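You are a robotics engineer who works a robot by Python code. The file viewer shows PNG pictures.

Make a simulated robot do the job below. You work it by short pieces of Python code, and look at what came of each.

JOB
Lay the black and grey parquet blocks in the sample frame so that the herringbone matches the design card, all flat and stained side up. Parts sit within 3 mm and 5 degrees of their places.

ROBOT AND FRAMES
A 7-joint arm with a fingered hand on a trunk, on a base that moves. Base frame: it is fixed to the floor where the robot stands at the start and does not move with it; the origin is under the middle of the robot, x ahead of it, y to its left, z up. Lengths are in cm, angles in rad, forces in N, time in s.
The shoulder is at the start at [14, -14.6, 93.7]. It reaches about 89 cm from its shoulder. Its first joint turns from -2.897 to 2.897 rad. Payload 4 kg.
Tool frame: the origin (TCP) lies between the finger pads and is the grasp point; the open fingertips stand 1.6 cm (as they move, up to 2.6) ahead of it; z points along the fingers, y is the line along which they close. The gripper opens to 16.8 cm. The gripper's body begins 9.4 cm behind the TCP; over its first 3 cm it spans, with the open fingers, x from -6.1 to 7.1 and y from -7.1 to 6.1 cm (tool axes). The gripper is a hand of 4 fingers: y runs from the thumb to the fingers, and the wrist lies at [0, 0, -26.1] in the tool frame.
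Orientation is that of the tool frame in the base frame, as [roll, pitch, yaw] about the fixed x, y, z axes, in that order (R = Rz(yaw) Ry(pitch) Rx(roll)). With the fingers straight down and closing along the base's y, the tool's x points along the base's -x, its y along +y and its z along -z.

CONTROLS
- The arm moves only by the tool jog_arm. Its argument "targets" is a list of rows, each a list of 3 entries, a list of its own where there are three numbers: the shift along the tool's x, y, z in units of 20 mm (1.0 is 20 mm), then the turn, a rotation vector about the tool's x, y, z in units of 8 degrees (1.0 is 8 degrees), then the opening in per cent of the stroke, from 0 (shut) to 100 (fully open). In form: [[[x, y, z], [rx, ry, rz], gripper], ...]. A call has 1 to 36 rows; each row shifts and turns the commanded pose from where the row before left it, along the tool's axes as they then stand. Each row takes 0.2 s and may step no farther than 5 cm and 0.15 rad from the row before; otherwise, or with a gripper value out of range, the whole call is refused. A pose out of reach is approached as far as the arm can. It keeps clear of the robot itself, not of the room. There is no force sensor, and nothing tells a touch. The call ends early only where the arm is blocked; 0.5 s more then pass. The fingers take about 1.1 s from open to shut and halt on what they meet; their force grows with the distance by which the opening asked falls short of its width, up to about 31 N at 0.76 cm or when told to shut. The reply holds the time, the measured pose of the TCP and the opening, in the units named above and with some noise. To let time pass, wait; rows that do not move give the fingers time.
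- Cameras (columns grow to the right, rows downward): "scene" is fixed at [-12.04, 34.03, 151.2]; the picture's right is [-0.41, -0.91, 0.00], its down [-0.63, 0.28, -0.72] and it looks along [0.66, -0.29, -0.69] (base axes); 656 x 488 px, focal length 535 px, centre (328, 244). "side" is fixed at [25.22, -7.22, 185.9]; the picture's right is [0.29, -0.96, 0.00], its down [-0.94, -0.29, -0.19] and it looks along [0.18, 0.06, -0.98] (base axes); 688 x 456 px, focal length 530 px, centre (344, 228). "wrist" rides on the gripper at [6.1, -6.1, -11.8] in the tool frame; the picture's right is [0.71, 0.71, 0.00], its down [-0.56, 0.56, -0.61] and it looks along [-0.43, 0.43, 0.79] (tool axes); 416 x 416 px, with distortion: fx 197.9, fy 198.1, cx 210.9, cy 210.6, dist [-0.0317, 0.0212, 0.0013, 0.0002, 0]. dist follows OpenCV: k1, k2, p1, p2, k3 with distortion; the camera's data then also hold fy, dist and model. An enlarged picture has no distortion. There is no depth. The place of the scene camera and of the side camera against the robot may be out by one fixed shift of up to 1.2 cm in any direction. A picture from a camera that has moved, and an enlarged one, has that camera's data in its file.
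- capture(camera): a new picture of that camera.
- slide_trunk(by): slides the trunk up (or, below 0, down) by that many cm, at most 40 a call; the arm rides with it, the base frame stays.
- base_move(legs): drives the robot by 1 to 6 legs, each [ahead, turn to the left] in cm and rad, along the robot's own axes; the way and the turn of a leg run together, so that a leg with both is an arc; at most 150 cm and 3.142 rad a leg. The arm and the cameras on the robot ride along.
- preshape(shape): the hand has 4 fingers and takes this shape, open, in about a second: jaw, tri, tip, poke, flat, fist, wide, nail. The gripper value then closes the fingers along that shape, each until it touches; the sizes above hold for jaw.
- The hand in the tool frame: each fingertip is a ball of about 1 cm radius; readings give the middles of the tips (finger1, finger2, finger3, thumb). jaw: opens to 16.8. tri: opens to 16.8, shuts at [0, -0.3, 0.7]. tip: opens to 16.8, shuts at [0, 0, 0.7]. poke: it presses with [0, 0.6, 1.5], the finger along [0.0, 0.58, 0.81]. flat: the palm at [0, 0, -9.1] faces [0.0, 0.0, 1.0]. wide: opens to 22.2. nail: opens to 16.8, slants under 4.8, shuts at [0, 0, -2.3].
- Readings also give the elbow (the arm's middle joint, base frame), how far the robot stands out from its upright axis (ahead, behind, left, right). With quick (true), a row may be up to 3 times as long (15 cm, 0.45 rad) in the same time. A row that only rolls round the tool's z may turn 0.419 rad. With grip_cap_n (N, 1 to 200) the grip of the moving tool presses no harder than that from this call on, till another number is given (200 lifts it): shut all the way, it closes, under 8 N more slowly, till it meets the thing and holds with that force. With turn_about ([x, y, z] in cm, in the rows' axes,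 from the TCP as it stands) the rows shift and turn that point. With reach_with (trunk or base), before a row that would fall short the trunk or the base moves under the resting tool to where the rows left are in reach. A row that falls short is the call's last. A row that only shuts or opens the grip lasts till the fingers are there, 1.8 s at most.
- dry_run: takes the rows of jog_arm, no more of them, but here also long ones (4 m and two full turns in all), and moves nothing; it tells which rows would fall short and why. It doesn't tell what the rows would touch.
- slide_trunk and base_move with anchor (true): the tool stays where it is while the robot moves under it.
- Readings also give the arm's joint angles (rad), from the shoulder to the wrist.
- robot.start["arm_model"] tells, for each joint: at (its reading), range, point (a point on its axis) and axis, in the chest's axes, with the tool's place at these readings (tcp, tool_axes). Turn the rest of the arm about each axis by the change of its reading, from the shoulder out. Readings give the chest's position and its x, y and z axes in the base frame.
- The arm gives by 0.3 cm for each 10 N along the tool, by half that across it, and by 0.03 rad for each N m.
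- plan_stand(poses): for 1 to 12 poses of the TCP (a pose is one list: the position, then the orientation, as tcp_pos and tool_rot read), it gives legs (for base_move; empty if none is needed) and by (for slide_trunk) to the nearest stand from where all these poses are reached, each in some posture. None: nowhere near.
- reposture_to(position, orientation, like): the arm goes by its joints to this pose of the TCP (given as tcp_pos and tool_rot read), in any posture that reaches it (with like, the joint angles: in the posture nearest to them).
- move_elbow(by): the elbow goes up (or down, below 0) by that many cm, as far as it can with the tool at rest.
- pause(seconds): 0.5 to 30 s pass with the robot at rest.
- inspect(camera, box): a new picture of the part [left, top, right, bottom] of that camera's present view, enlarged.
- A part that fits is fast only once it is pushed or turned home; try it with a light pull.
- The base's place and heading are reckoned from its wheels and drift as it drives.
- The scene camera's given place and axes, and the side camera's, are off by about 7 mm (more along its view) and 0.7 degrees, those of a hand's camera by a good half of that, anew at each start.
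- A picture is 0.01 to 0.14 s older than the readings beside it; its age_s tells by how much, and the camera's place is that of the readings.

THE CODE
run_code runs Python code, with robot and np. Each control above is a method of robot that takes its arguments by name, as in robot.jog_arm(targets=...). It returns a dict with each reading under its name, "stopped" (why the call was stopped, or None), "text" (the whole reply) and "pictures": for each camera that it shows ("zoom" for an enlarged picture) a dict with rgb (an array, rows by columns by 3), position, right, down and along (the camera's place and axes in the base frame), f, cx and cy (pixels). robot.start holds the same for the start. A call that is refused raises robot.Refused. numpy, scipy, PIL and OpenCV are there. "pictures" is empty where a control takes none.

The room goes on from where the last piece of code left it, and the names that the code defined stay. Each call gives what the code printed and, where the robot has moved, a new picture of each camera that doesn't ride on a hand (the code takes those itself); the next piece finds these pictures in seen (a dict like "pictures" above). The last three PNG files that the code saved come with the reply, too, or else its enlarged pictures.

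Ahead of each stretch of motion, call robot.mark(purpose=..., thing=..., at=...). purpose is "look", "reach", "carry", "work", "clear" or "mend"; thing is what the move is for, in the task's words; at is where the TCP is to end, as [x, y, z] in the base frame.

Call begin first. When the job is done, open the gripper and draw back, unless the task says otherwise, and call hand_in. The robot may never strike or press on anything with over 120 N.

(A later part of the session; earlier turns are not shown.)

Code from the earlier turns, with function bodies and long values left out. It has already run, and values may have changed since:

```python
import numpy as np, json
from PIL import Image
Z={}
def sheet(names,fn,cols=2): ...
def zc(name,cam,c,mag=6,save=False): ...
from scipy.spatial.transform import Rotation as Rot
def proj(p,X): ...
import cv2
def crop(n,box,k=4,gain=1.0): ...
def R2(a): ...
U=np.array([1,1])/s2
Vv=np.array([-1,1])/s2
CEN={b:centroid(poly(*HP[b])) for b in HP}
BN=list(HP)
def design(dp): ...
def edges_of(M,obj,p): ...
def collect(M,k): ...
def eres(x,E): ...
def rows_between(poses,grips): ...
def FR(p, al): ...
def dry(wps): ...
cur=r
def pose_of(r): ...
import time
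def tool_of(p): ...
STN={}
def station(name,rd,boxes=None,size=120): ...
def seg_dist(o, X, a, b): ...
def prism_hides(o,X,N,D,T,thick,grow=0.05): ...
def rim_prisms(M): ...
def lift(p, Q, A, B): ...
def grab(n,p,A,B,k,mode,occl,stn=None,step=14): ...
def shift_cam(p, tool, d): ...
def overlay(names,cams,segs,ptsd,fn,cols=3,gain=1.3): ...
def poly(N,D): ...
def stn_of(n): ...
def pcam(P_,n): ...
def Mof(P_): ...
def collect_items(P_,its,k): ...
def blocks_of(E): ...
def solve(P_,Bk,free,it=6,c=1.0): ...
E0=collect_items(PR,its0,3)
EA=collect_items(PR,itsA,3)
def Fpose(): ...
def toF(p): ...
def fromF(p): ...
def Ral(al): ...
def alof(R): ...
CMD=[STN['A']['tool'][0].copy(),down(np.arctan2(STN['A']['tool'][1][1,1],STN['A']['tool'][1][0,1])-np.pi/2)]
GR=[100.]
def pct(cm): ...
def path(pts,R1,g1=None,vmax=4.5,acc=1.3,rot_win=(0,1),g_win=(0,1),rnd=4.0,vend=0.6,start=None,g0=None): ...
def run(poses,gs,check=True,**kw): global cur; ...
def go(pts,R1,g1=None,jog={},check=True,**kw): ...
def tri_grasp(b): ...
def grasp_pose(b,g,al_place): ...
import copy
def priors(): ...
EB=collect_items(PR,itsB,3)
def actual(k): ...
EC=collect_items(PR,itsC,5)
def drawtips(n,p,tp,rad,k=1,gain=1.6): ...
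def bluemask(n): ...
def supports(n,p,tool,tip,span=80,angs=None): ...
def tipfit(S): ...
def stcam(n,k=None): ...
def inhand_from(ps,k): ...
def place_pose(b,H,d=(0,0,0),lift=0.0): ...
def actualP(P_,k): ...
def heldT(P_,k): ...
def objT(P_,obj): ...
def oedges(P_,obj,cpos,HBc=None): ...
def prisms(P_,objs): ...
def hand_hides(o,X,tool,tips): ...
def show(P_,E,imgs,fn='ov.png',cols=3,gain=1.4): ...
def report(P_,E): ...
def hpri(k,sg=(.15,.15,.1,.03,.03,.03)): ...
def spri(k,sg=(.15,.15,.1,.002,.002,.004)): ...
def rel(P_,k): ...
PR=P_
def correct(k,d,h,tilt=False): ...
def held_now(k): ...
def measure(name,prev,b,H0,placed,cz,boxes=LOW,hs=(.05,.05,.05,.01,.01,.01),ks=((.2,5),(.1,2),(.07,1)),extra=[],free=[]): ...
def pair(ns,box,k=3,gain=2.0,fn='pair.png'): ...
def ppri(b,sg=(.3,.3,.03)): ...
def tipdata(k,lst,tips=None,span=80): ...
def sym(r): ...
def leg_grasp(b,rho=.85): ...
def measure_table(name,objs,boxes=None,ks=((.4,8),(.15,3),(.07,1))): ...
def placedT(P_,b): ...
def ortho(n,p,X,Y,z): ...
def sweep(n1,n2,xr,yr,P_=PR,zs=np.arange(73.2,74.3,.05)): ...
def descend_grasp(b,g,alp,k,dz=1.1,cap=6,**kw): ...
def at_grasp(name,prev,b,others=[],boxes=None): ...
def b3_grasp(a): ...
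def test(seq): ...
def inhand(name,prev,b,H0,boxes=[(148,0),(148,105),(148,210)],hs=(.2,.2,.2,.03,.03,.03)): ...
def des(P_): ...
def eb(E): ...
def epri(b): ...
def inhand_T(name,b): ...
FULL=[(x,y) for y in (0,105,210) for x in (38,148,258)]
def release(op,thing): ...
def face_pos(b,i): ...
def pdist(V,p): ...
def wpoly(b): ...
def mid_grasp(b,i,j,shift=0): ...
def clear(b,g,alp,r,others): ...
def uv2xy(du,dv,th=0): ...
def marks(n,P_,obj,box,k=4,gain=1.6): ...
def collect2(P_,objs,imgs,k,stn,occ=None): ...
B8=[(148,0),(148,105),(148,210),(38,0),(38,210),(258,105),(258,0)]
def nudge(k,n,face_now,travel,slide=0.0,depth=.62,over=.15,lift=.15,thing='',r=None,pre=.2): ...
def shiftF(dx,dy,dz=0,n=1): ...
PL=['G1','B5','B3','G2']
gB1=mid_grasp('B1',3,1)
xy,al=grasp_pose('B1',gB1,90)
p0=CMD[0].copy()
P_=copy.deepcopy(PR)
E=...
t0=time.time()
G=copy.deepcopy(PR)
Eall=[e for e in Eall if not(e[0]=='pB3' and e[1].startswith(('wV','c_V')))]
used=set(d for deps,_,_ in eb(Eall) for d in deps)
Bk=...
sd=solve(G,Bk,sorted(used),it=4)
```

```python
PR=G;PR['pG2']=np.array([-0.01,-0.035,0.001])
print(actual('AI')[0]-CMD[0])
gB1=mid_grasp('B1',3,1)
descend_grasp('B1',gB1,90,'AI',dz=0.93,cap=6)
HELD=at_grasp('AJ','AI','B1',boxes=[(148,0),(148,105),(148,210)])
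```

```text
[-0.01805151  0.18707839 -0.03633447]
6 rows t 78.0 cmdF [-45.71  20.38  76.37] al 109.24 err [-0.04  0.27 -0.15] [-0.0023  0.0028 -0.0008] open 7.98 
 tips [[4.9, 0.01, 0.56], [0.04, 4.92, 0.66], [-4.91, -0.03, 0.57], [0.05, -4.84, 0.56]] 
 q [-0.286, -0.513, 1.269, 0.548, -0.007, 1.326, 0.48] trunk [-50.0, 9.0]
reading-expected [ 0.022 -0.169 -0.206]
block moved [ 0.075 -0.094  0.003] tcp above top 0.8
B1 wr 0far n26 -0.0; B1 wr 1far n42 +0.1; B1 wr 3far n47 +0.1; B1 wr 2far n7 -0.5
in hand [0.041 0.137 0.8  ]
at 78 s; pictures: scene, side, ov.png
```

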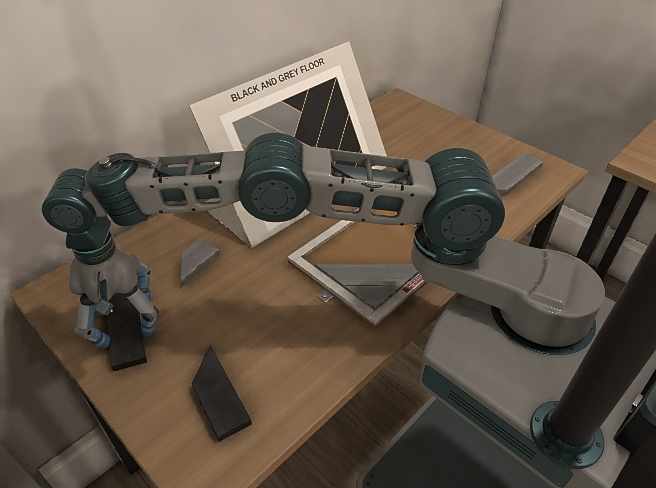

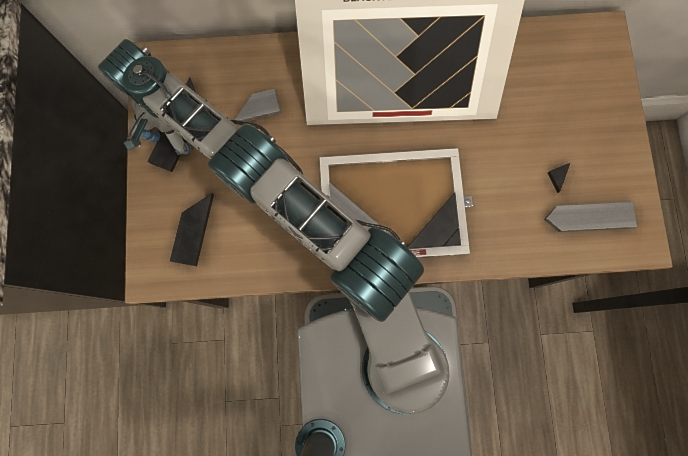

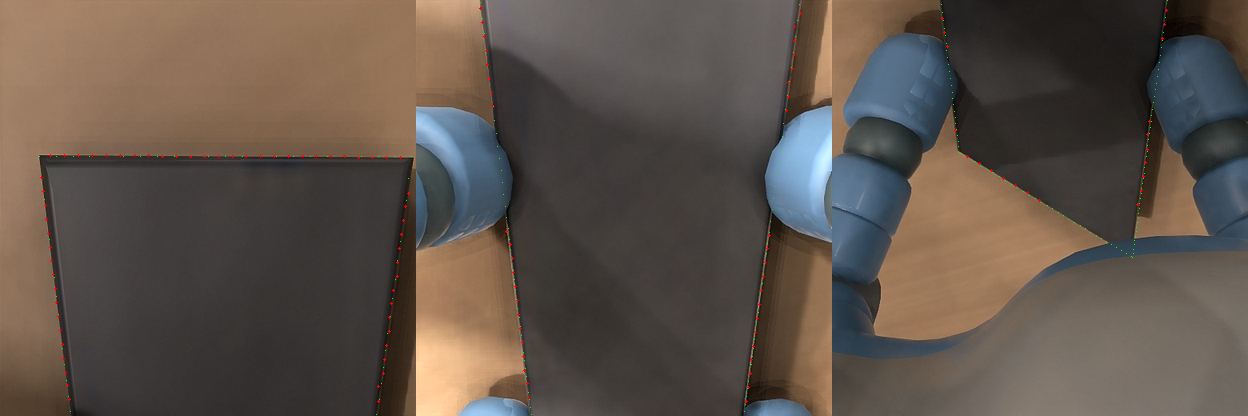

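```python
def tipcheck(b,H,ps):
    V=poly(*des(PR)[b]);V=np.c_[V,np.zeros(len(V))];m=99
    for p,R in ps:
        W=toF((V@H[0].T+H[1])@R.T+p);m=min([m]+[19.3-w[1] for w in W if -21<w[0]<28])
    return round(m,1)
pp,Rp=place_pose('B1',HELD,uv2xy(.01,.06),lift=2.3);print(toF(pp),alof(Rp))
ps,gs=path([CMD[0]+[0,0,4.6],fromF([-28,4,81]),pp+[0,0,1.7],pp],Rp,rot_win=(0.15,.7),rnd=9,acc=1.0)
print('gap to card',tipcheck('B1',HELD,ps),[toF(p).round(1).tolist() for p,_ in ps])
assert tipcheck('B1',HELD,ps)>2.5
robot.mark(purpose='carry',thing='long black block',at=(pp-[0,0,.8]).round(1).tolist())
run(ps,gs)
measure('AK','X0','B1',HELD,PL,(fromF([6,0,77]),4),boxes=FULL,hs=(.03,.03,.03,.004,.004,.005),ks=((.35,8),(.15,3),(.07,1)));
```

```text
[ 6.57180929 -0.81650479 79.29807237] 89.9539084730977
gap to card 3.8 [[-45.7, 20.4, 76.4], [-45.7, 20.4, 77.0], [-45.7, 20.4, 78.6], [-44.4, 19.2, 80.2], [-41.9, 16.9, 80.8], [-38.8, 14.0, 81.0], [-35.7, 11.2, 81.0], [-32.6, 8.4, 81.0], [-29.0, 6.1, 81.0], [-25.2, 4.3, 81.0], [-21.1, 3.1, 81.0], [-17.0, 2.5, 81.0], [-12.8, 1.9, 81.0], [-8.6, 1.3, 81.0], [-4.4, 0.7, 81.0], [-0.2, 0.1, 81.0], [3.1, -0.3, 80.9], [5.5, -0.7, 80.6], [6.6, -0.8, 79.9], [6.6, -0.8, 79.3]]
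19 rows t 82.3 cmdF [ 6.57 -0.82 79.3 ] al 89.95 err [-0.33  0.11 -0.12] [ 0.0041  0.0032 -0.0002] open 7.94 
 tips [[4.9, 0.01, 0.56], [0.04, 4.92, 0.66], [-4.72, 0.02, 0.66], [0.05, -4.78, 0.54]] 
 q [1.321, -1.593, 0.213, 2.281, -0.007, 0.648, 0.288] trunk [-50.0, 9.0]
c_AK 2140.3 36.0 312.0 (488, 656, 3)
actual-cmd [-0.249  0.083 -0.177] [0.0037 0.0004 0.0007] st [-0.053 -0.041 -0.037 -0.002 -0.001  0.003] sd [0.005 0.008 0.012 0.001 0.001 0.001]
in hand [-0.038  0.009 -0.006  0.005  0.005  0.004] [0.003 0.004 0.006 0.003 0.002 0.   ]
B1 bottom offset [-0.179 -0.149] turn -0.0035 bottom above floor [2.23 2.2  2.06 2.03]
F wr 1out_top n39 -0.0; F wr 2out_top n4 +0.1; F wr 3out_top n2 -0.1; F wr 3in_bot n1 -0.3; F sc 0in_top n7 +0.1; F sc 0out_bot n1 -0.4; F sc 1in_top n20 +0.3; F sc 1out_bot n9 -0.5; F sc 2out_top n8 +0.2; F sc 3in_bot n18 -0.0; F sc 3out_top n19 -0.0; pG1 sc 2far n16 -0.2; pB5 sc 1far n4 +0.0; pB5 sc 0neartop n3 +0.9; pB5 sc 2neartop n5 -0.2; pB3 wr 0far n29 -0.2; pB3 wr 2far n12 -0.1; pB3 sc 1far n5 +0.6; pB3 sc 2far n1 -0.0; pB3 sc 3near n1 +1.1; pB3 sc 0neartop n8 +0.4; pG2 wr 2far n13 +1.4; pG2 wr 3near n27 -0.1; pG2 sc 3far n30 -0.2; pG2 sc 0neartop n8 -0.3; pG2 sc 1neartop n16 +0.9; pG2 sc 2neartop n9 +0.1; hAK wr 0far n27 -2.6; hAK wr 1far n40 +0.1; hAK wr 3far n58 +0.1; hAK wr 2far n7 -0.0; hAK sc 0near n8 +0.7; hAK sc 1far n10 +0.1; hAK sc 3near n5 +2.1; hAK sc 0neartop n8 +0.7; hAK sc 3neartop n4 +1.8
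at 82 s; pictures: scene, side, ov.png, ov2.png
```

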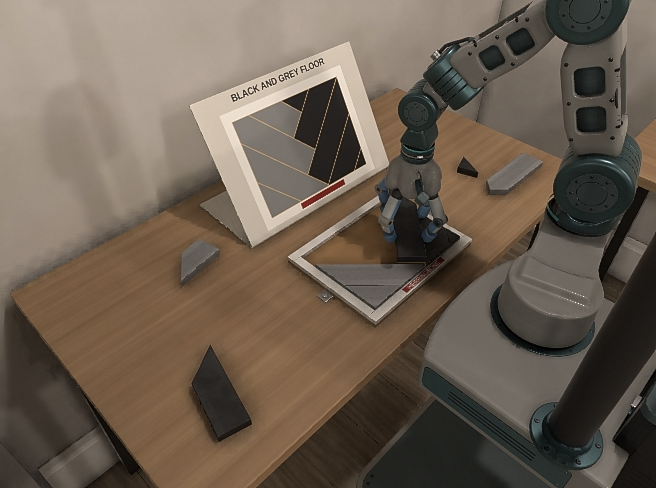

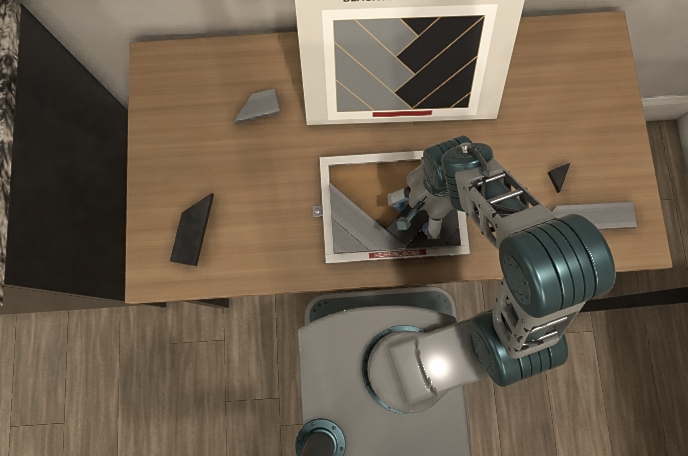

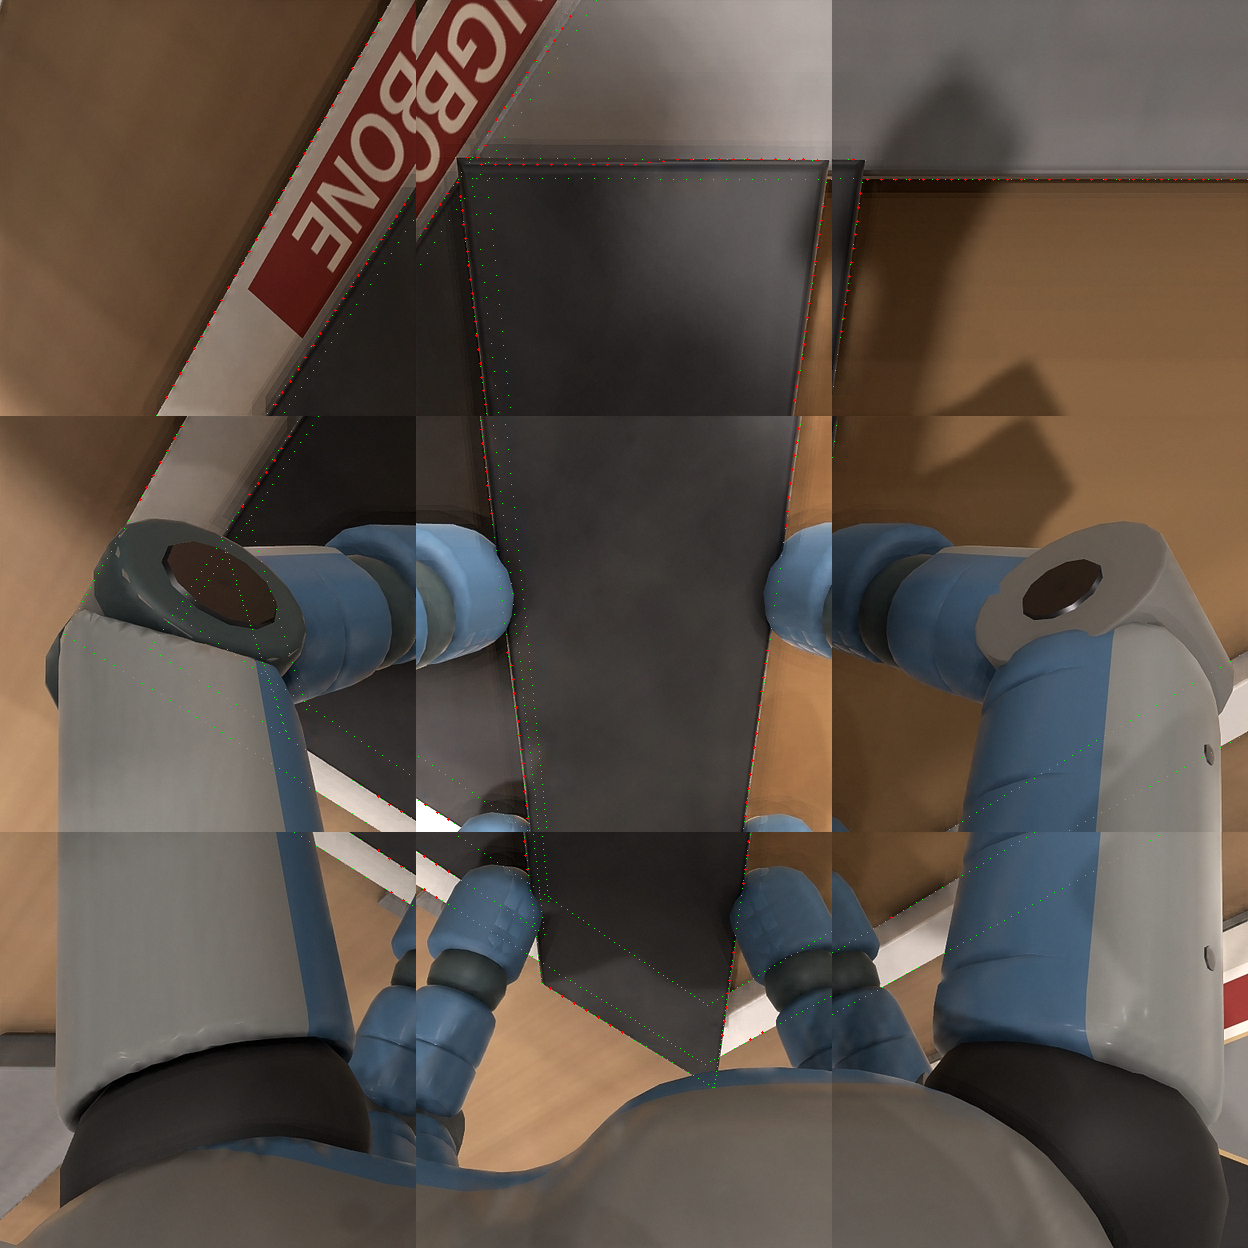

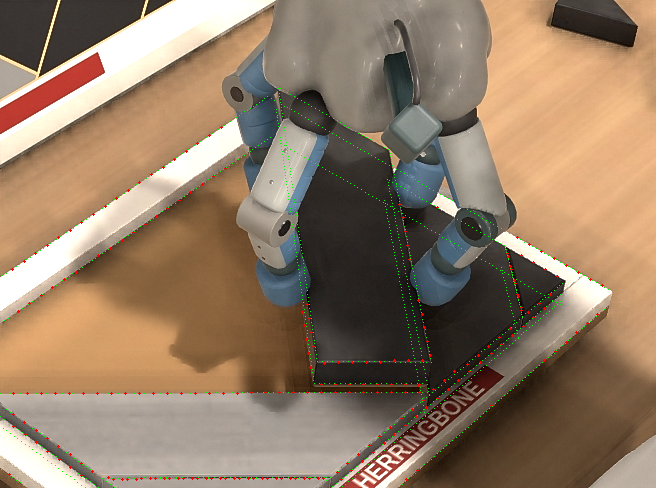

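```python
def marks2(n,P_,objs,box,k=4,gain=1.6,kinds=('far','near','in_top','out_top')):
    im=np.array(crop(n,box,k,gain));p=pcam(P_,n)
    for obj,col in zip(objs,[(0,255,0),(255,0,0),(0,200,255),(255,255,0),(255,0,255)]*2):
      for A,B,kind,i in oedges(P_,obj,p['position']):
        if kind not in kinds or min((A-p['position'])@p['along'],(B-p['position'])@p['along'])<2: continue
        for u,v in (proj(p,A+(B-A)*np.linspace(0,1,int(np.linalg.norm(B-A)*4)+2)[:,None])-box[:2])*k:
            if 0<=u<im.shape[1] and 0<=v<im.shape[0]: cv2.circle(im,(int(u),int(v)),1,col,-1)
    return im
box=(16,120,416,210)
Image.fromarray(np.vstack([np.array(crop('wAJ_0',box,3,1.8)),marks2('wAK_1',PR,['hAK','pG2'],box,3,1.8),marks2('wAK_2',PR,['hAK','pG2'],(0,120,400,210),3,1.8)])).save('pair.png')
```

```text
at 82 s; pictures: pair.png
```

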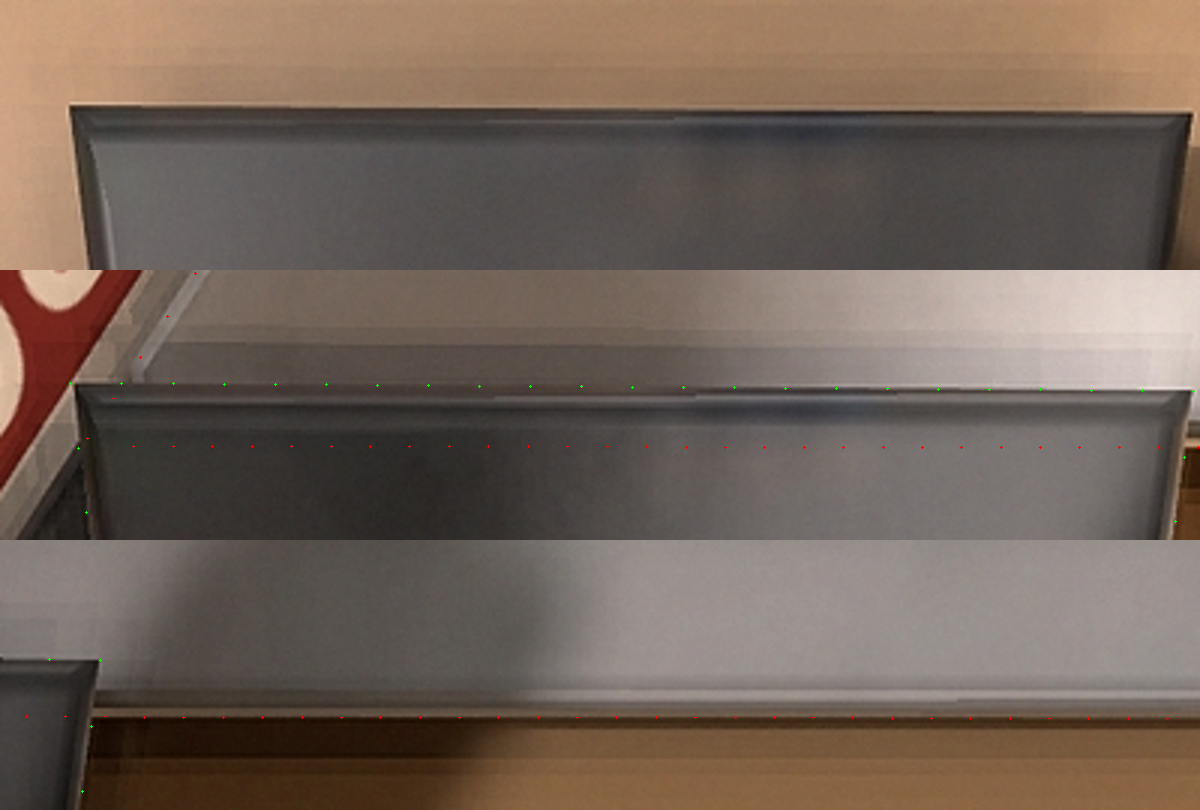

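```python
H=held_now('AK');h=2.26-H[1][2];print(h)
pp,Rp=correct('AK',uv2xy(.01,.06),h)
p0=CMD[0].copy();dxy=np.r_[(pp-p0)[:2],0];dz=np.array([0,0,(pp-p0)[2]])
run([tuple(CMD),(p0+dxy+dz*.25,Rp),(p0+dxy+dz*.7,Rp),(pp,Rp)],[0]*3,check=False)
B9=[(148,0),(148,105),(148,210),(38,0),(258,0),(258,210),(38,210)]
measure('AL','AK','B1',H,PL,(fromF([6,0,77]),4),boxes=B9,hs=(.015,.015,.015,.002,.002,.003));
```

```text
1.4667835203817763
B1 bottom offset [-0.179 -0.149] turn -0.0035 bottom above floor [2.23 2.2  2.06 2.03]
3 rows t 83.3 cmdF [ 6.72 -0.62 78.64] al 90.15 err [-0.08  0.2  -0.13] [ 0.0041  0.0033 -0.0036] open 7.94 
 tips [[4.9, 0.01, 0.56], [0.04, 4.92, 0.66], [-4.72, 0.02, 0.66], [0.05, -4.78, 0.54]] 
 q [1.316, -1.583, 0.239, 2.278, -0.007, 0.627, 0.281] trunk [-49.5, 9.5]
c_AL 2140.3 36.0 312.0 (488, 656, 3)
actual-cmd [-0.157  0.198 -0.105] [ 0.0034  0.     -0.0044] st [ 0.044 -0.02   0.064 -0.002 -0.003 -0.001] sd [0.006 0.008 0.012 0.001 0.001 0.001]
in hand [ 0.04  -0.053 -0.031  0.001 -0.     0.   ] [0.003 0.002 0.005 0.002 0.001 0.   ]
B1 bottom offset [-0.149  0.122] turn -0.0055 bottom above floor [1.66 1.64 1.5  1.48]
F wr 2out_top n1 -0.0; F wr 3in_bot n2 +0.1; F wr 3out_top n1 -0.1; F wr 1out_top n32 +0.1; F sc 0in_top n7 +0.1; F sc 0out_bot n1 -0.3; F sc 1in_top n20 +0.3; F sc 1out_bot n8 -0.5; F sc 2out_top n8 +0.2; F sc 3in_bot n18 -0.1; F sc 3out_top n19 -0.0; pG1 sc 2far n16 -0.2; pB5 sc 1far n4 +0.0; pB5 sc 0neartop n3 +1.0; pB5 sc 2neartop n5 -0.3; pB3 wr 0far n26 -0.4; pB3 wr 2far n6 -0.2; pB3 sc 1far n5 +0.6; pB3 sc 0neartop n7 +0.5; pB3 sc 3neartop n1 +0.6; pG2 wr 2far n11 +0.7; pG2 wr 3near n26 -0.0; pG2 sc 3far n30 -0.3; pG2 sc 0neartop n8 -0.3; pG2 sc 1neartop n16 +0.9; pG2 sc 2neartop n9 +0.1; hAL wr 0far n27 -0.2; hAL wr 1far n39 +0.0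; hAL wr 3far n58 +0.1; hAL wr 2far n7 +0.2; hAL sc 0near n8 +0.5; hAL sc 1far n10 +0.1; hAL sc 3near n5 +1.7; hAL sc 0neartop n8 +0.4; hAL sc 3neartop n4 +1.4
at 83 s; pictures: scene, side, ov.png, ov2.png
```

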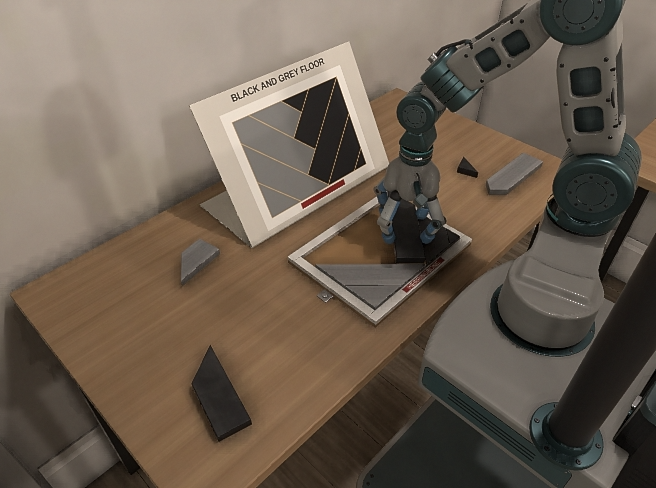

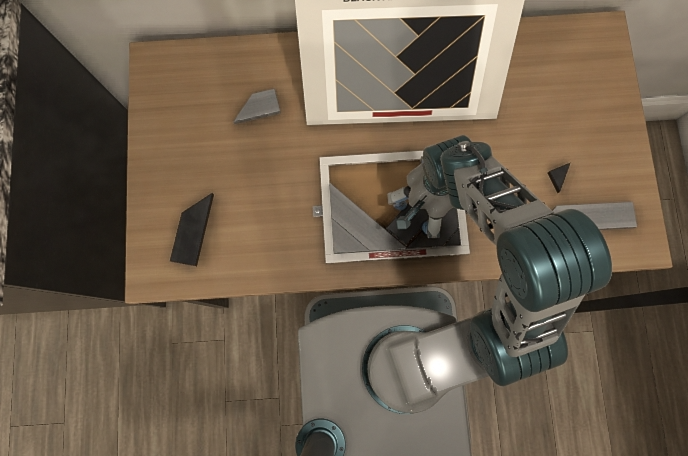

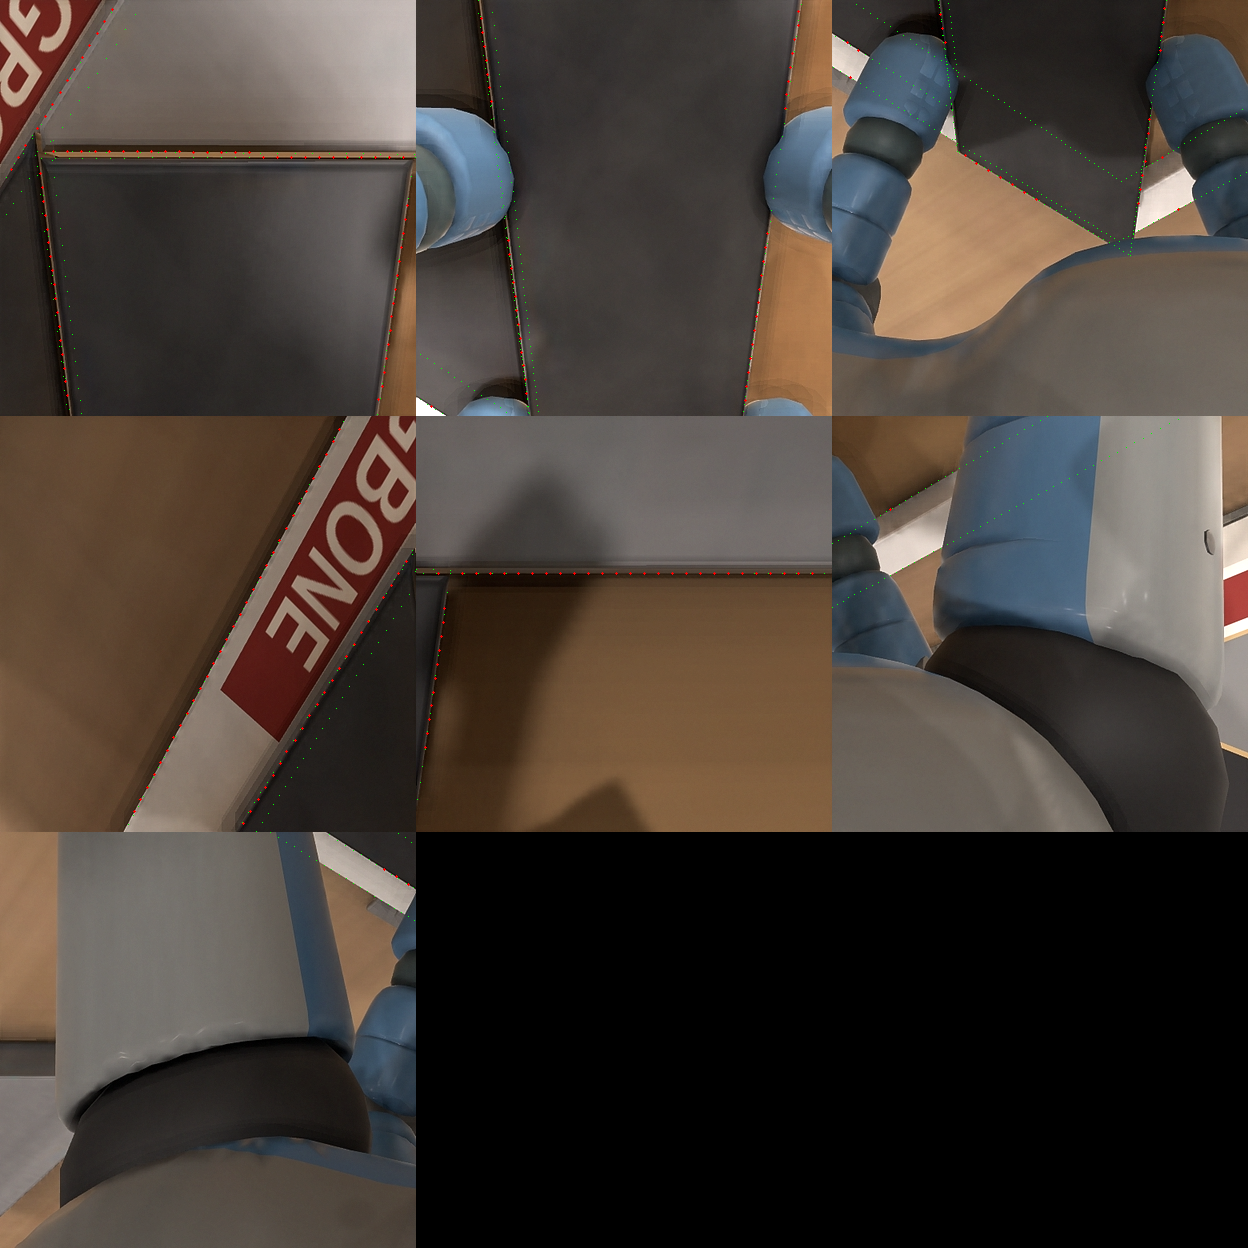

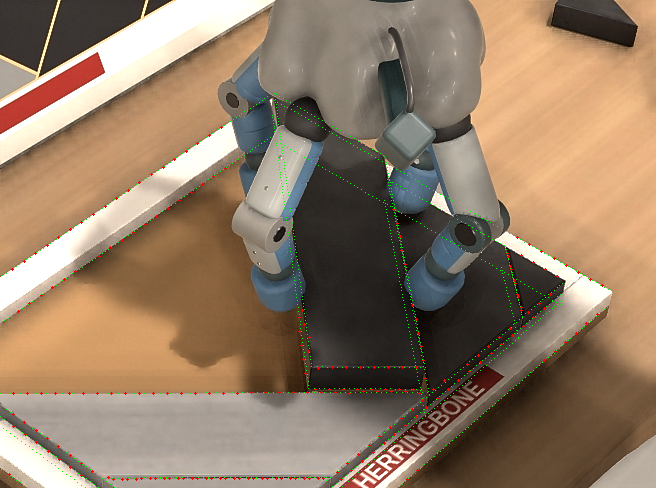

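```python
def refit_fixed(k,placed):
    PR['h'+k][:]=0;im=list(STN[k]['tiles'])+(['c_'+k] if 'c_'+k in Z else [])
    for kk,c in ((.1,2),(.06,1)):
        E=collect2(PR,['F']+['p'+x for x in placed]+['h'+k],im,kk,k);solve(PR,eb(E)+spri(k),['st'+k],c=c)
    return rel(PR,k)
def fpoly(b,q): return poly(*design(PR['dp'])[b])@R2(q[2]).T+CEN[b]+q[:2]
def gaps(b,q,placed):
    V=fpoly(b,q);W,Hh=PR['F'][3]/2,PR['F'][4]/2
    if b=='G2': V=V[V[:,0]<1.8]
    out={'L':V[:,0].min()+W,'R':W-V[:,0].max(),'Bo':V[:,1].min()+Hh,'T':Hh-V[:,1].max()}
    for o in placed:
        O=fpoly(o,PR['p'+o]);best=-9
        for A,B in ((V,O),(O,V)):
            E=np.roll(A,-1,0)-A;N=np.c_[E[:,1],-E[:,0]];N/=np.linalg.norm(N,axis=1)[:,None]
            best=max(best,max(((B-a)@n).min() for a,n in zip(A,N)))
        out[o]=best
    return {k:round(float(v),3) for k,v in out.items() if v<.6}
q,hz=refit_fixed('AL',PL);print(q[:2]@U,q[:2]@Vv,gaps('B1',q,PL))
box=(16,120,416,210)
Image.fromarray(np.vstack([marks2('wAL_0',PR,['hAL','pG2','pB3'],box,3,1.8)])).save('pair.png')
```

```text
B1 bottom offset [-0.103  0.174] turn -0.0046 bottom above floor [1.62 1.6  1.47 1.44]
0.05049519483920046 0.1960646078336767 {'R': 0.08, 'Bo': 0.494, 'T': 0.014, 'B3': 0.288, 'G2': 0.128}
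at 83 s; pictures: pair.png
```

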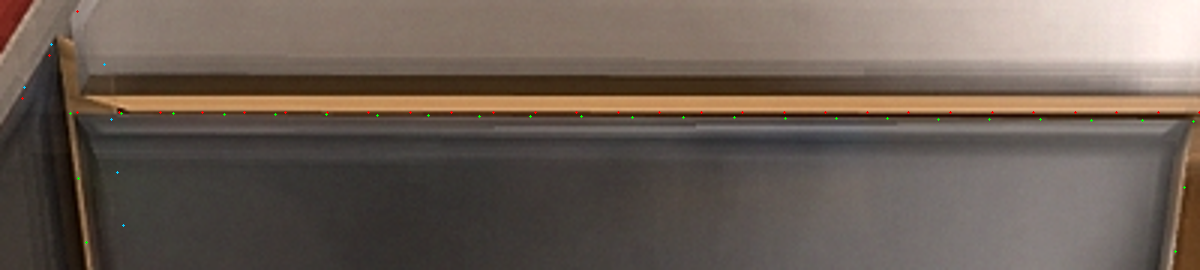

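```python
H=held_now('AL')
shiftF(0,-0.08,-0.04)
def quick(name,prev,b,H,placed,cz,boxes):
    station(name,cur,boxes);STN[name].update(held=b,H0=H,cmd=(CMD[0].copy(),CMD[1].copy()));PR['h'+name]=np.zeros(6)
    pa,Ra=actual(prev);c0=STN[prev]['cmd'];p,R=STN[name]['tool']
    PR['st'+name]=np.r_[CMD[0]+pa-c0[0]-p,Rot.from_matrix(Ra@c0[1].T@CMD[1]@R.T).as_rotvec()]
    zc('c_'+name,'scene',proj(pcam(PR,'c0'),cz[0])[0],cz[1]);im=STN[name]['tiles']+['c_'+name]
    for kk,c in ((.22,5),(.12,2),(.06,1)):
        E=collect2(PR,['F']+['p'+x for x in placed]+['h'+name],im,kk,name);solve(PR,eb(E)+spri(name),['st'+name],c=c)
    STN[name]['E']=E;report(PR,E);show(PR,E,STN[name]['tiles']);show(PR,E,['c_'+name],'ov2.png',1,1.6)
    q,hz=rel(PR,name);g=gaps(b,q,placed);print('u,v',round(q[:2]@U,3),round(q[:2]@Vv,3),g);return q,g
q,g=quick('AM','AL','B1',H,PL,(fromF([6,0,77]),4),B9[:6])
if min(g.values())>0.02:
    release(2*(5.6-.95),'long black block')
    PR['pB1']=q.copy()
    measure('AN','AM',None,None,PL+['B1'],(fromF([6,0,77]),4),boxes=B9[:6],extra=ppri('B1',(.3,.3,.03)),free=['pB1'],ks=((.25,8),(.12,3),(.07,1)));print(PR['pB1'],gaps('B1',PR['pB1'],PL))
```

```text
1 rows t 83.6 cmdF [ 6.72 -0.7  78.6 ] al 90.15 err [-0.01  0.23 -0.08] [ 0.0041  0.0033 -0.0036] open 7.94 
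 tips [[4.9, 0.01, 0.56], [0.04, 4.92, 0.66], [-4.72, 0.02, 0.66], [0.05, -4.78, 0.54]] 
 q [1.316, -1.583, 0.239, 2.276, -0.007, 0.627, 0.281] trunk [-49.5, 9.5]
c_AM 2140.3 36.0 312.0 (488, 656, 3)
F wr 2out_top n1 -0.2; F wr 3in_bot n1 -0.1; F wr 3out_top n1 -0.3; F wr 1out_top n33 +0.0; F sc 0in_top n7 +0.1; F sc 0out_bot n1 -0.3; F sc 1in_top n20 +0.3; F sc 1out_bot n8 -0.5; F sc 2out_top n8 +0.2; F sc 3in_bot n19 -0.1; F sc 3out_top n19 -0.0; pG1 sc 2far n16 -0.2; pB5 sc 1far n4 +0.0; pB5 sc 0neartop n3 +1.0; pB5 sc 2neartop n5 -0.3; pB3 wr 0far n26 -0.3; pB3 wr 3neartop n3 -0.1; pB3 wr 2far n3 -0.4; pB3 sc 1far n5 +0.6; pB3 sc 0neartop n7 +0.5; pB3 sc 3neartop n1 +0.6; pG2 wr 2far n10 +1.0; pG2 wr 3near n26 +0.0; pG2 sc 3far n30 -0.2; pG2 sc 0neartop n8 -0.3; pG2 sc 1neartop n16 +0.9; pG2 sc 2neartop n9 +0.1; hAM wr 0far n24 +3.3; hAM wr 1far n39 +1.5; hAM wr 3far n58 +0.1; hAM wr 2far n7 -0.0; hAM sc 0near n8 +0.7; hAM sc 1far n10 +0.3; hAM sc 3near n5 +1.7; hAM sc 0neartop n8 +0.6; hAM sc 3neartop n3 +1.3
B1 bottom offset [-0.093  0.195] turn -0.005 bottom above floor [1.59 1.56 1.43 1.42]
u,v 0.072 0.204 {'R': 0.067, 'Bo': 0.516, 'T': -0.003, 'B3': 0.293, 'G2': 0.148}
at 84 s; pictures: scene, side, ov.png, ov2.png
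```

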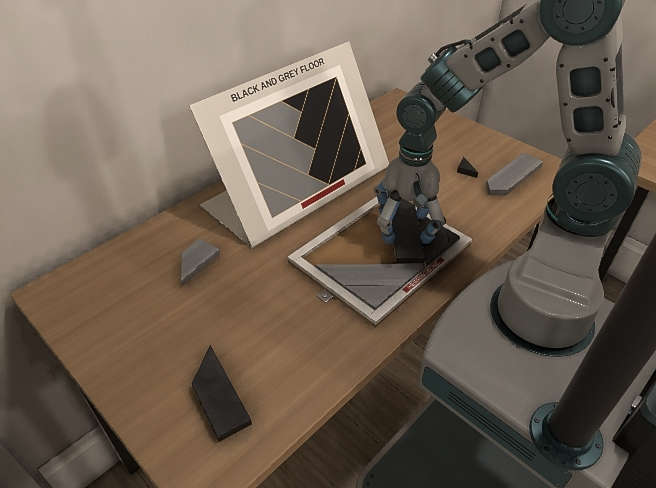

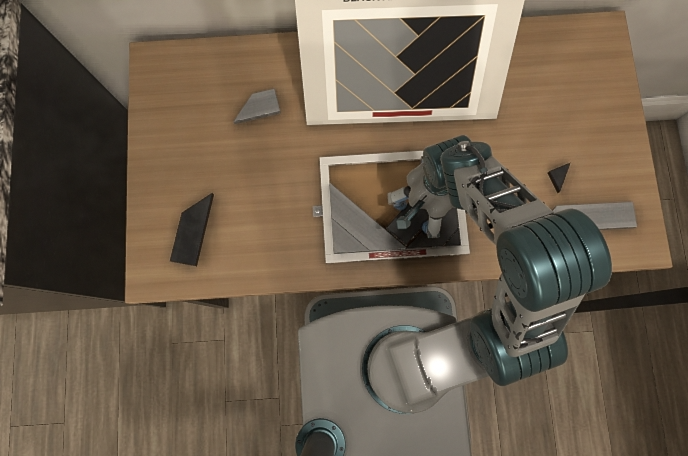

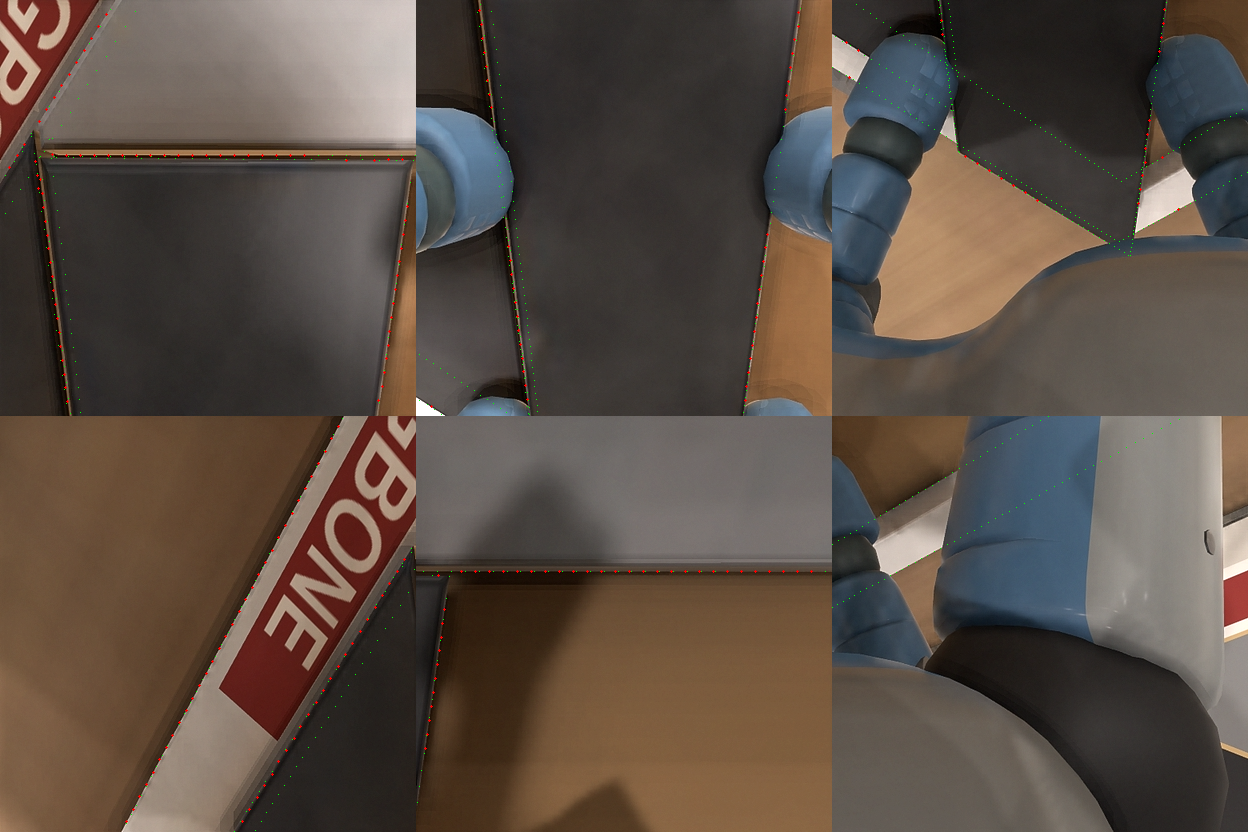

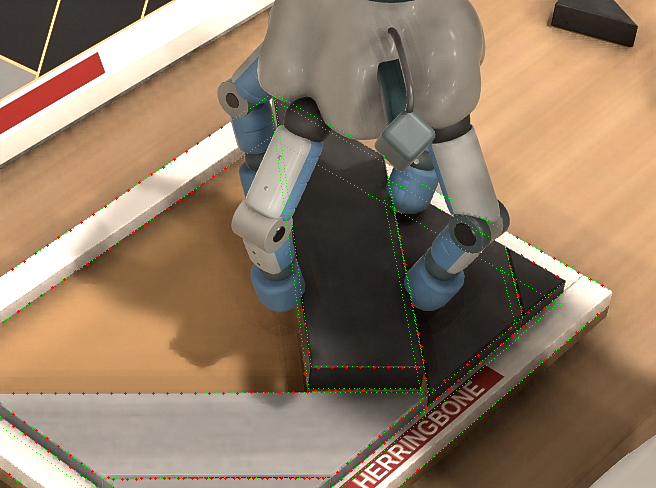

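```python
release(2*(5.6-.95),'long black block')
PR['pB1']=np.array([-.05,.1,-.003])
measure('AN','AM',None,None,PL+['B1'],(fromF([6,0,77]),4),boxes=B9[:6],extra=ppri('B1',(.3,.3,.03)),free=['pB1'],ks=((.25,8),(.12,3),(.07,1)));print(PR['pB1'],gaps('B1',PR['pB1'],PL))
```

```text
2 rows t 84.7 cmdF [ 6.72 -0.7  78.6 ] al 90.15 err [-0.13  0.32 -0.04] [ 0.0041  0.0033 -0.0036] open 9.31 
 tips [[5.63, -0.06, 0.67], [-0.03, 5.61, 0.69], [-5.57, 0.01, 0.71], [-0.05, -5.62, 0.58]] 
 q [1.314, -1.585, 0.237, 2.279, -0.007, 0.625, 0.284] trunk [-49.5, 9.5]
c_AN 2140.3 36.0 312.0 (488, 656, 3)
actual-cmd [-0.156  0.243 -0.153] [-0.0003 -0.0032 -0.0018] st [ 0.013 -0.018 -0.159 -0.004 -0.005  0.004] sd [0.005 0.007 0.008 0.001 0.001 0.001]
F wr 2out_top n10 +0.5; F wr 3in_bot n2 -0.4; F wr 3out_top n1 -0.7; F wr 1out_top n32 -0.1; F sc 0in_top n7 +0.1; F sc 0out_bot n1 -0.3; F sc 1in_top n20 +0.3; F sc 1out_bot n9 -0.6; F sc 2out_top n8 +0.2; F sc 3in_bot n18 -0.0; F sc 3out_top n18 -0.0; pG1 sc 2far n16 -0.2; pB5 sc 1far n4 +0.0; pB5 sc 0neartop n3 +0.9; pB5 sc 2neartop n5 -0.3; pB3 wr 0far n25 +0.4; pB3 wr 3neartop n52 +0.4; pB3 wr 2far n1 -0.1; pB3 sc 1far n5 +0.6; pB3 sc 2far n1 +0.0; pB3 sc 0neartop n8 +0.5; pB3 sc 3neartop n15 +0.8; pG2 wr 2far n11 +2.3; pG2 wr 3near n29 -0.1; pG2 sc 3far n30 -0.2; pG2 sc 0neartop n8 -0.3; pG2 sc 1neartop n16 +0.9; pG2 sc 2neartop n9 +0.2; pB1 wr 0far n23 -0.0; pB1 wr 1far n52 +1.4; pB1 wr 3far n60 +0.0; pB1 wr 2far n12 -1.2; pB1 sc 1far n14 -1.5; pB1 sc 3near n2 -1.2; pB1 sc 0neartop n8 +0.4; pB1 sc 3neartop n5 -0.3
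[-0.12291798  0.05744349 -0.00965503] {'R': 0.049, 'Bo': 0.401, 'T': 0.165, 'B3': 0.186, 'G2': 0.017}
at 85 s; pictures: scene, side, ov.png, ov2.png
```

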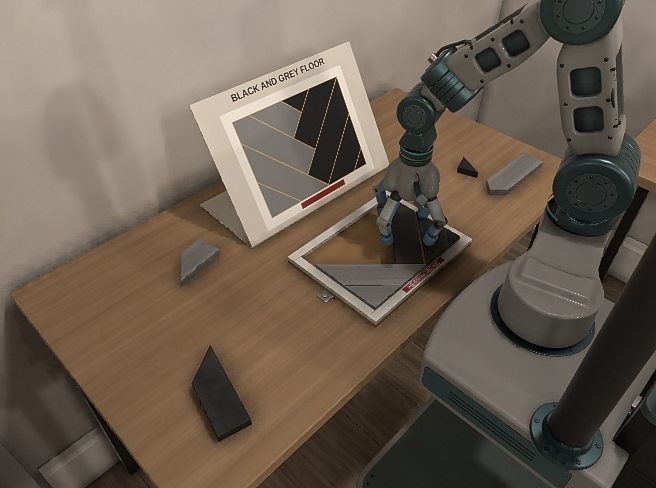

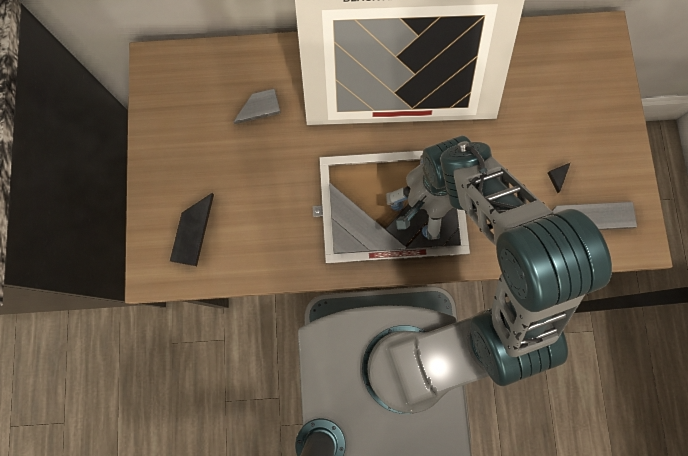

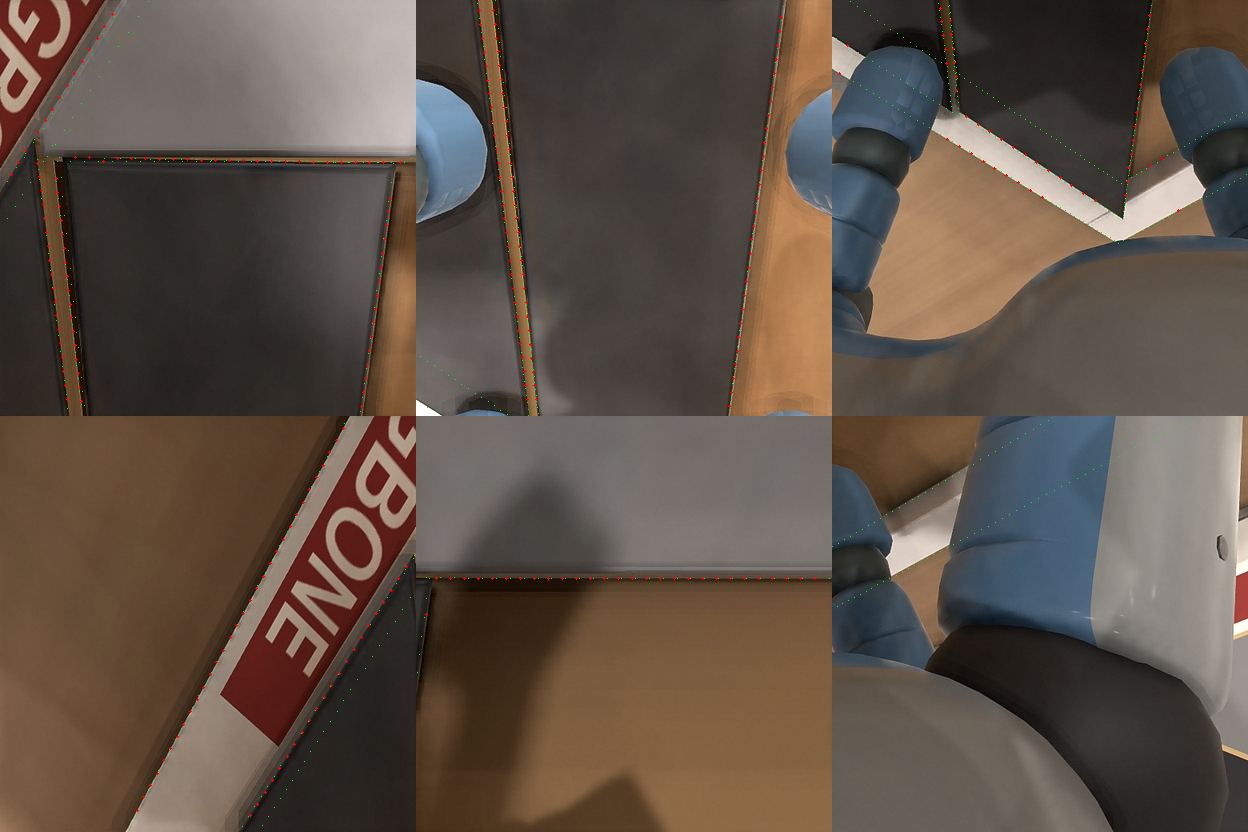

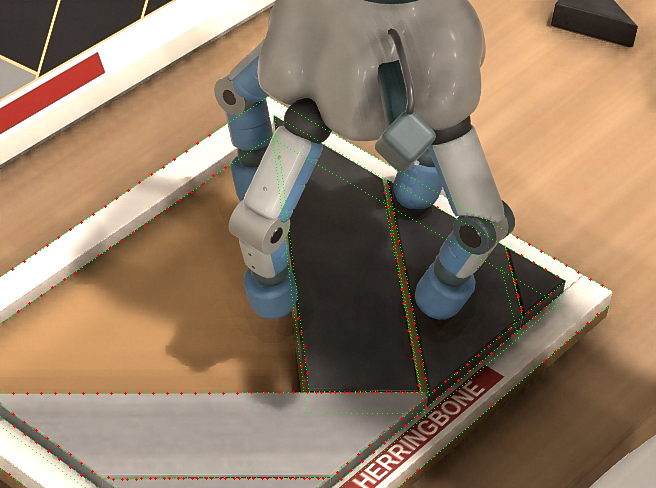

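```python
n,f=face_pos('B1',3);print(n)
nudge('AN',n,f,0.24,slide=0.1,over=.42,thing='long black block')
def after(name,prev,b,placed,cz,boxes,q0,free=None):
    station(name,cur,boxes);STN[name].update(held=None,cmd=(CMD[0].copy(),CMD[1].copy()))
    PR['st'+name]=np.array([0,-.05,0,0,0,0.]);PR['p'+b]=np.array(q0,float);free=free or [b]
    zc('c_'+name,'scene',proj(pcam(PR,'c0'),cz[0])[0],cz[1]);im=STN[name]['tiles']+['c_'+name]
    old={x:PR['p'+x].copy() for x in free}
    pri=[(['p'+x],lambda P_,x=x:(P_['p'+x]-old[x])/np.array([.1,.1,.01]),False) for x in free]
    for it,(kk,c) in enumerate(((.3,8),(.2,4),(.12,2),(.06,1))):
        E=collect2(PR,['F']+['p'+x for x in placed+[b]],im,kk,name);solve(PR,eb(E)+spri(name)+pri,['st'+name]+(['p'+x for x in free] if it else []),c=c)
    STN[name]['E']=E;report(PR,E);show(PR,E,STN[name]['tiles']);show(PR,E,['c_'+name],'ov2.png',1,1.6)
    pa,Ra=actual(name);print('actual-cmd',(pa-CMD[0]).round(3))
    for x in free: q=PR['p'+x];print(x,q.round(3),'u,v',round(q[:2]@U,3),round(q[:2]@Vv,3),gaps(x,q,[o for o in placed+[b] if o!=x]))
after('AO','AN','B1',PL,(fromF([6,0,77]),4),B9[:6],uv2xy(-.06,-.08))
```

```text
[-0.70710678  0.70710678]
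tilt 0.092 clear at start 0.57 push [-0.45 -0.74  0.  ]
5 rows t 86.0 cmdF [ 7.44 -1.55 78.31] al 90.03 err [0.07 0.33 0.06] [ 0.0074 -0.0002 -0.0056] open 9.39 
 tips [[5.73, 0.0, 0.69], [0.05, 5.67, 0.73], [-5.57, 0.01, 0.71], [-0.05, -5.62, 0.58]] 
 q [1.272, -1.578, 0.26, 2.264, 0.047, 0.695, 0.284] trunk [-49.5, 9.5]
c_AO 2140.3 36.0 312.0 (488, 656, 3)
F wr 1out_top n35 +0.1; F wr 2out_top n12 +0.2; F sc 0in_top n7 +0.1; F sc 0out_bot n1 -0.4; F sc 1in_top n20 +0.3; F sc 1out_bot n9 -0.5; F sc 2out_top n8 +0.2; F sc 3in_bot n20 -0.0; F sc 3out_top n19 -0.0; pG1 sc 2far n16 -0.2; pB5 sc 1far n4 +0.0; pB5 sc 0neartop n3 +0.9; pB5 sc 2neartop n4 -0.2; pB3 wr 0far n25 -0.8; pB3 wr 3neartop n49 +1.6; pB3 wr 2far n11 +0.0; pB3 sc 1far n4 +0.7; pB3 sc 2far n2 +0.0; pB3 sc 0neartop n7 +0.6; pB3 sc 3neartop n15 -0.1; pG2 wr 2far n11 +1.5; pG2 wr 3near n24 +0.5; pG2 sc 3far n30 -0.1; pG2 sc 0neartop n8 -0.3; pG2 sc 1neartop n16 +0.9; pG2 sc 2neartop n9 +0.2; pB1 wr 0far n24 -0.0; pB1 wr 1far n50 -0.1; pB1 wr 3far n41 -1.8; pB1 wr 2far n11 +0.0; pB1 sc 1far n15 +1.1; pB1 sc 3near n4 +0.5; pB1 sc 0neartop n8 +0.4; pB1 sc 3neartop n4 +0.1
actual-cmd [ 0.017  0.32  -0.08 ]
B1 [ 0.018 -0.09  -0.002] u,v -0.051 -0.076 {'R': -0.012, 'Bo': 0.217, 'T': 0.26, 'B3': 0.033, 'G2': 0.034}
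at 86 s; pictures: scene, side, ov.png, ov2.png
```

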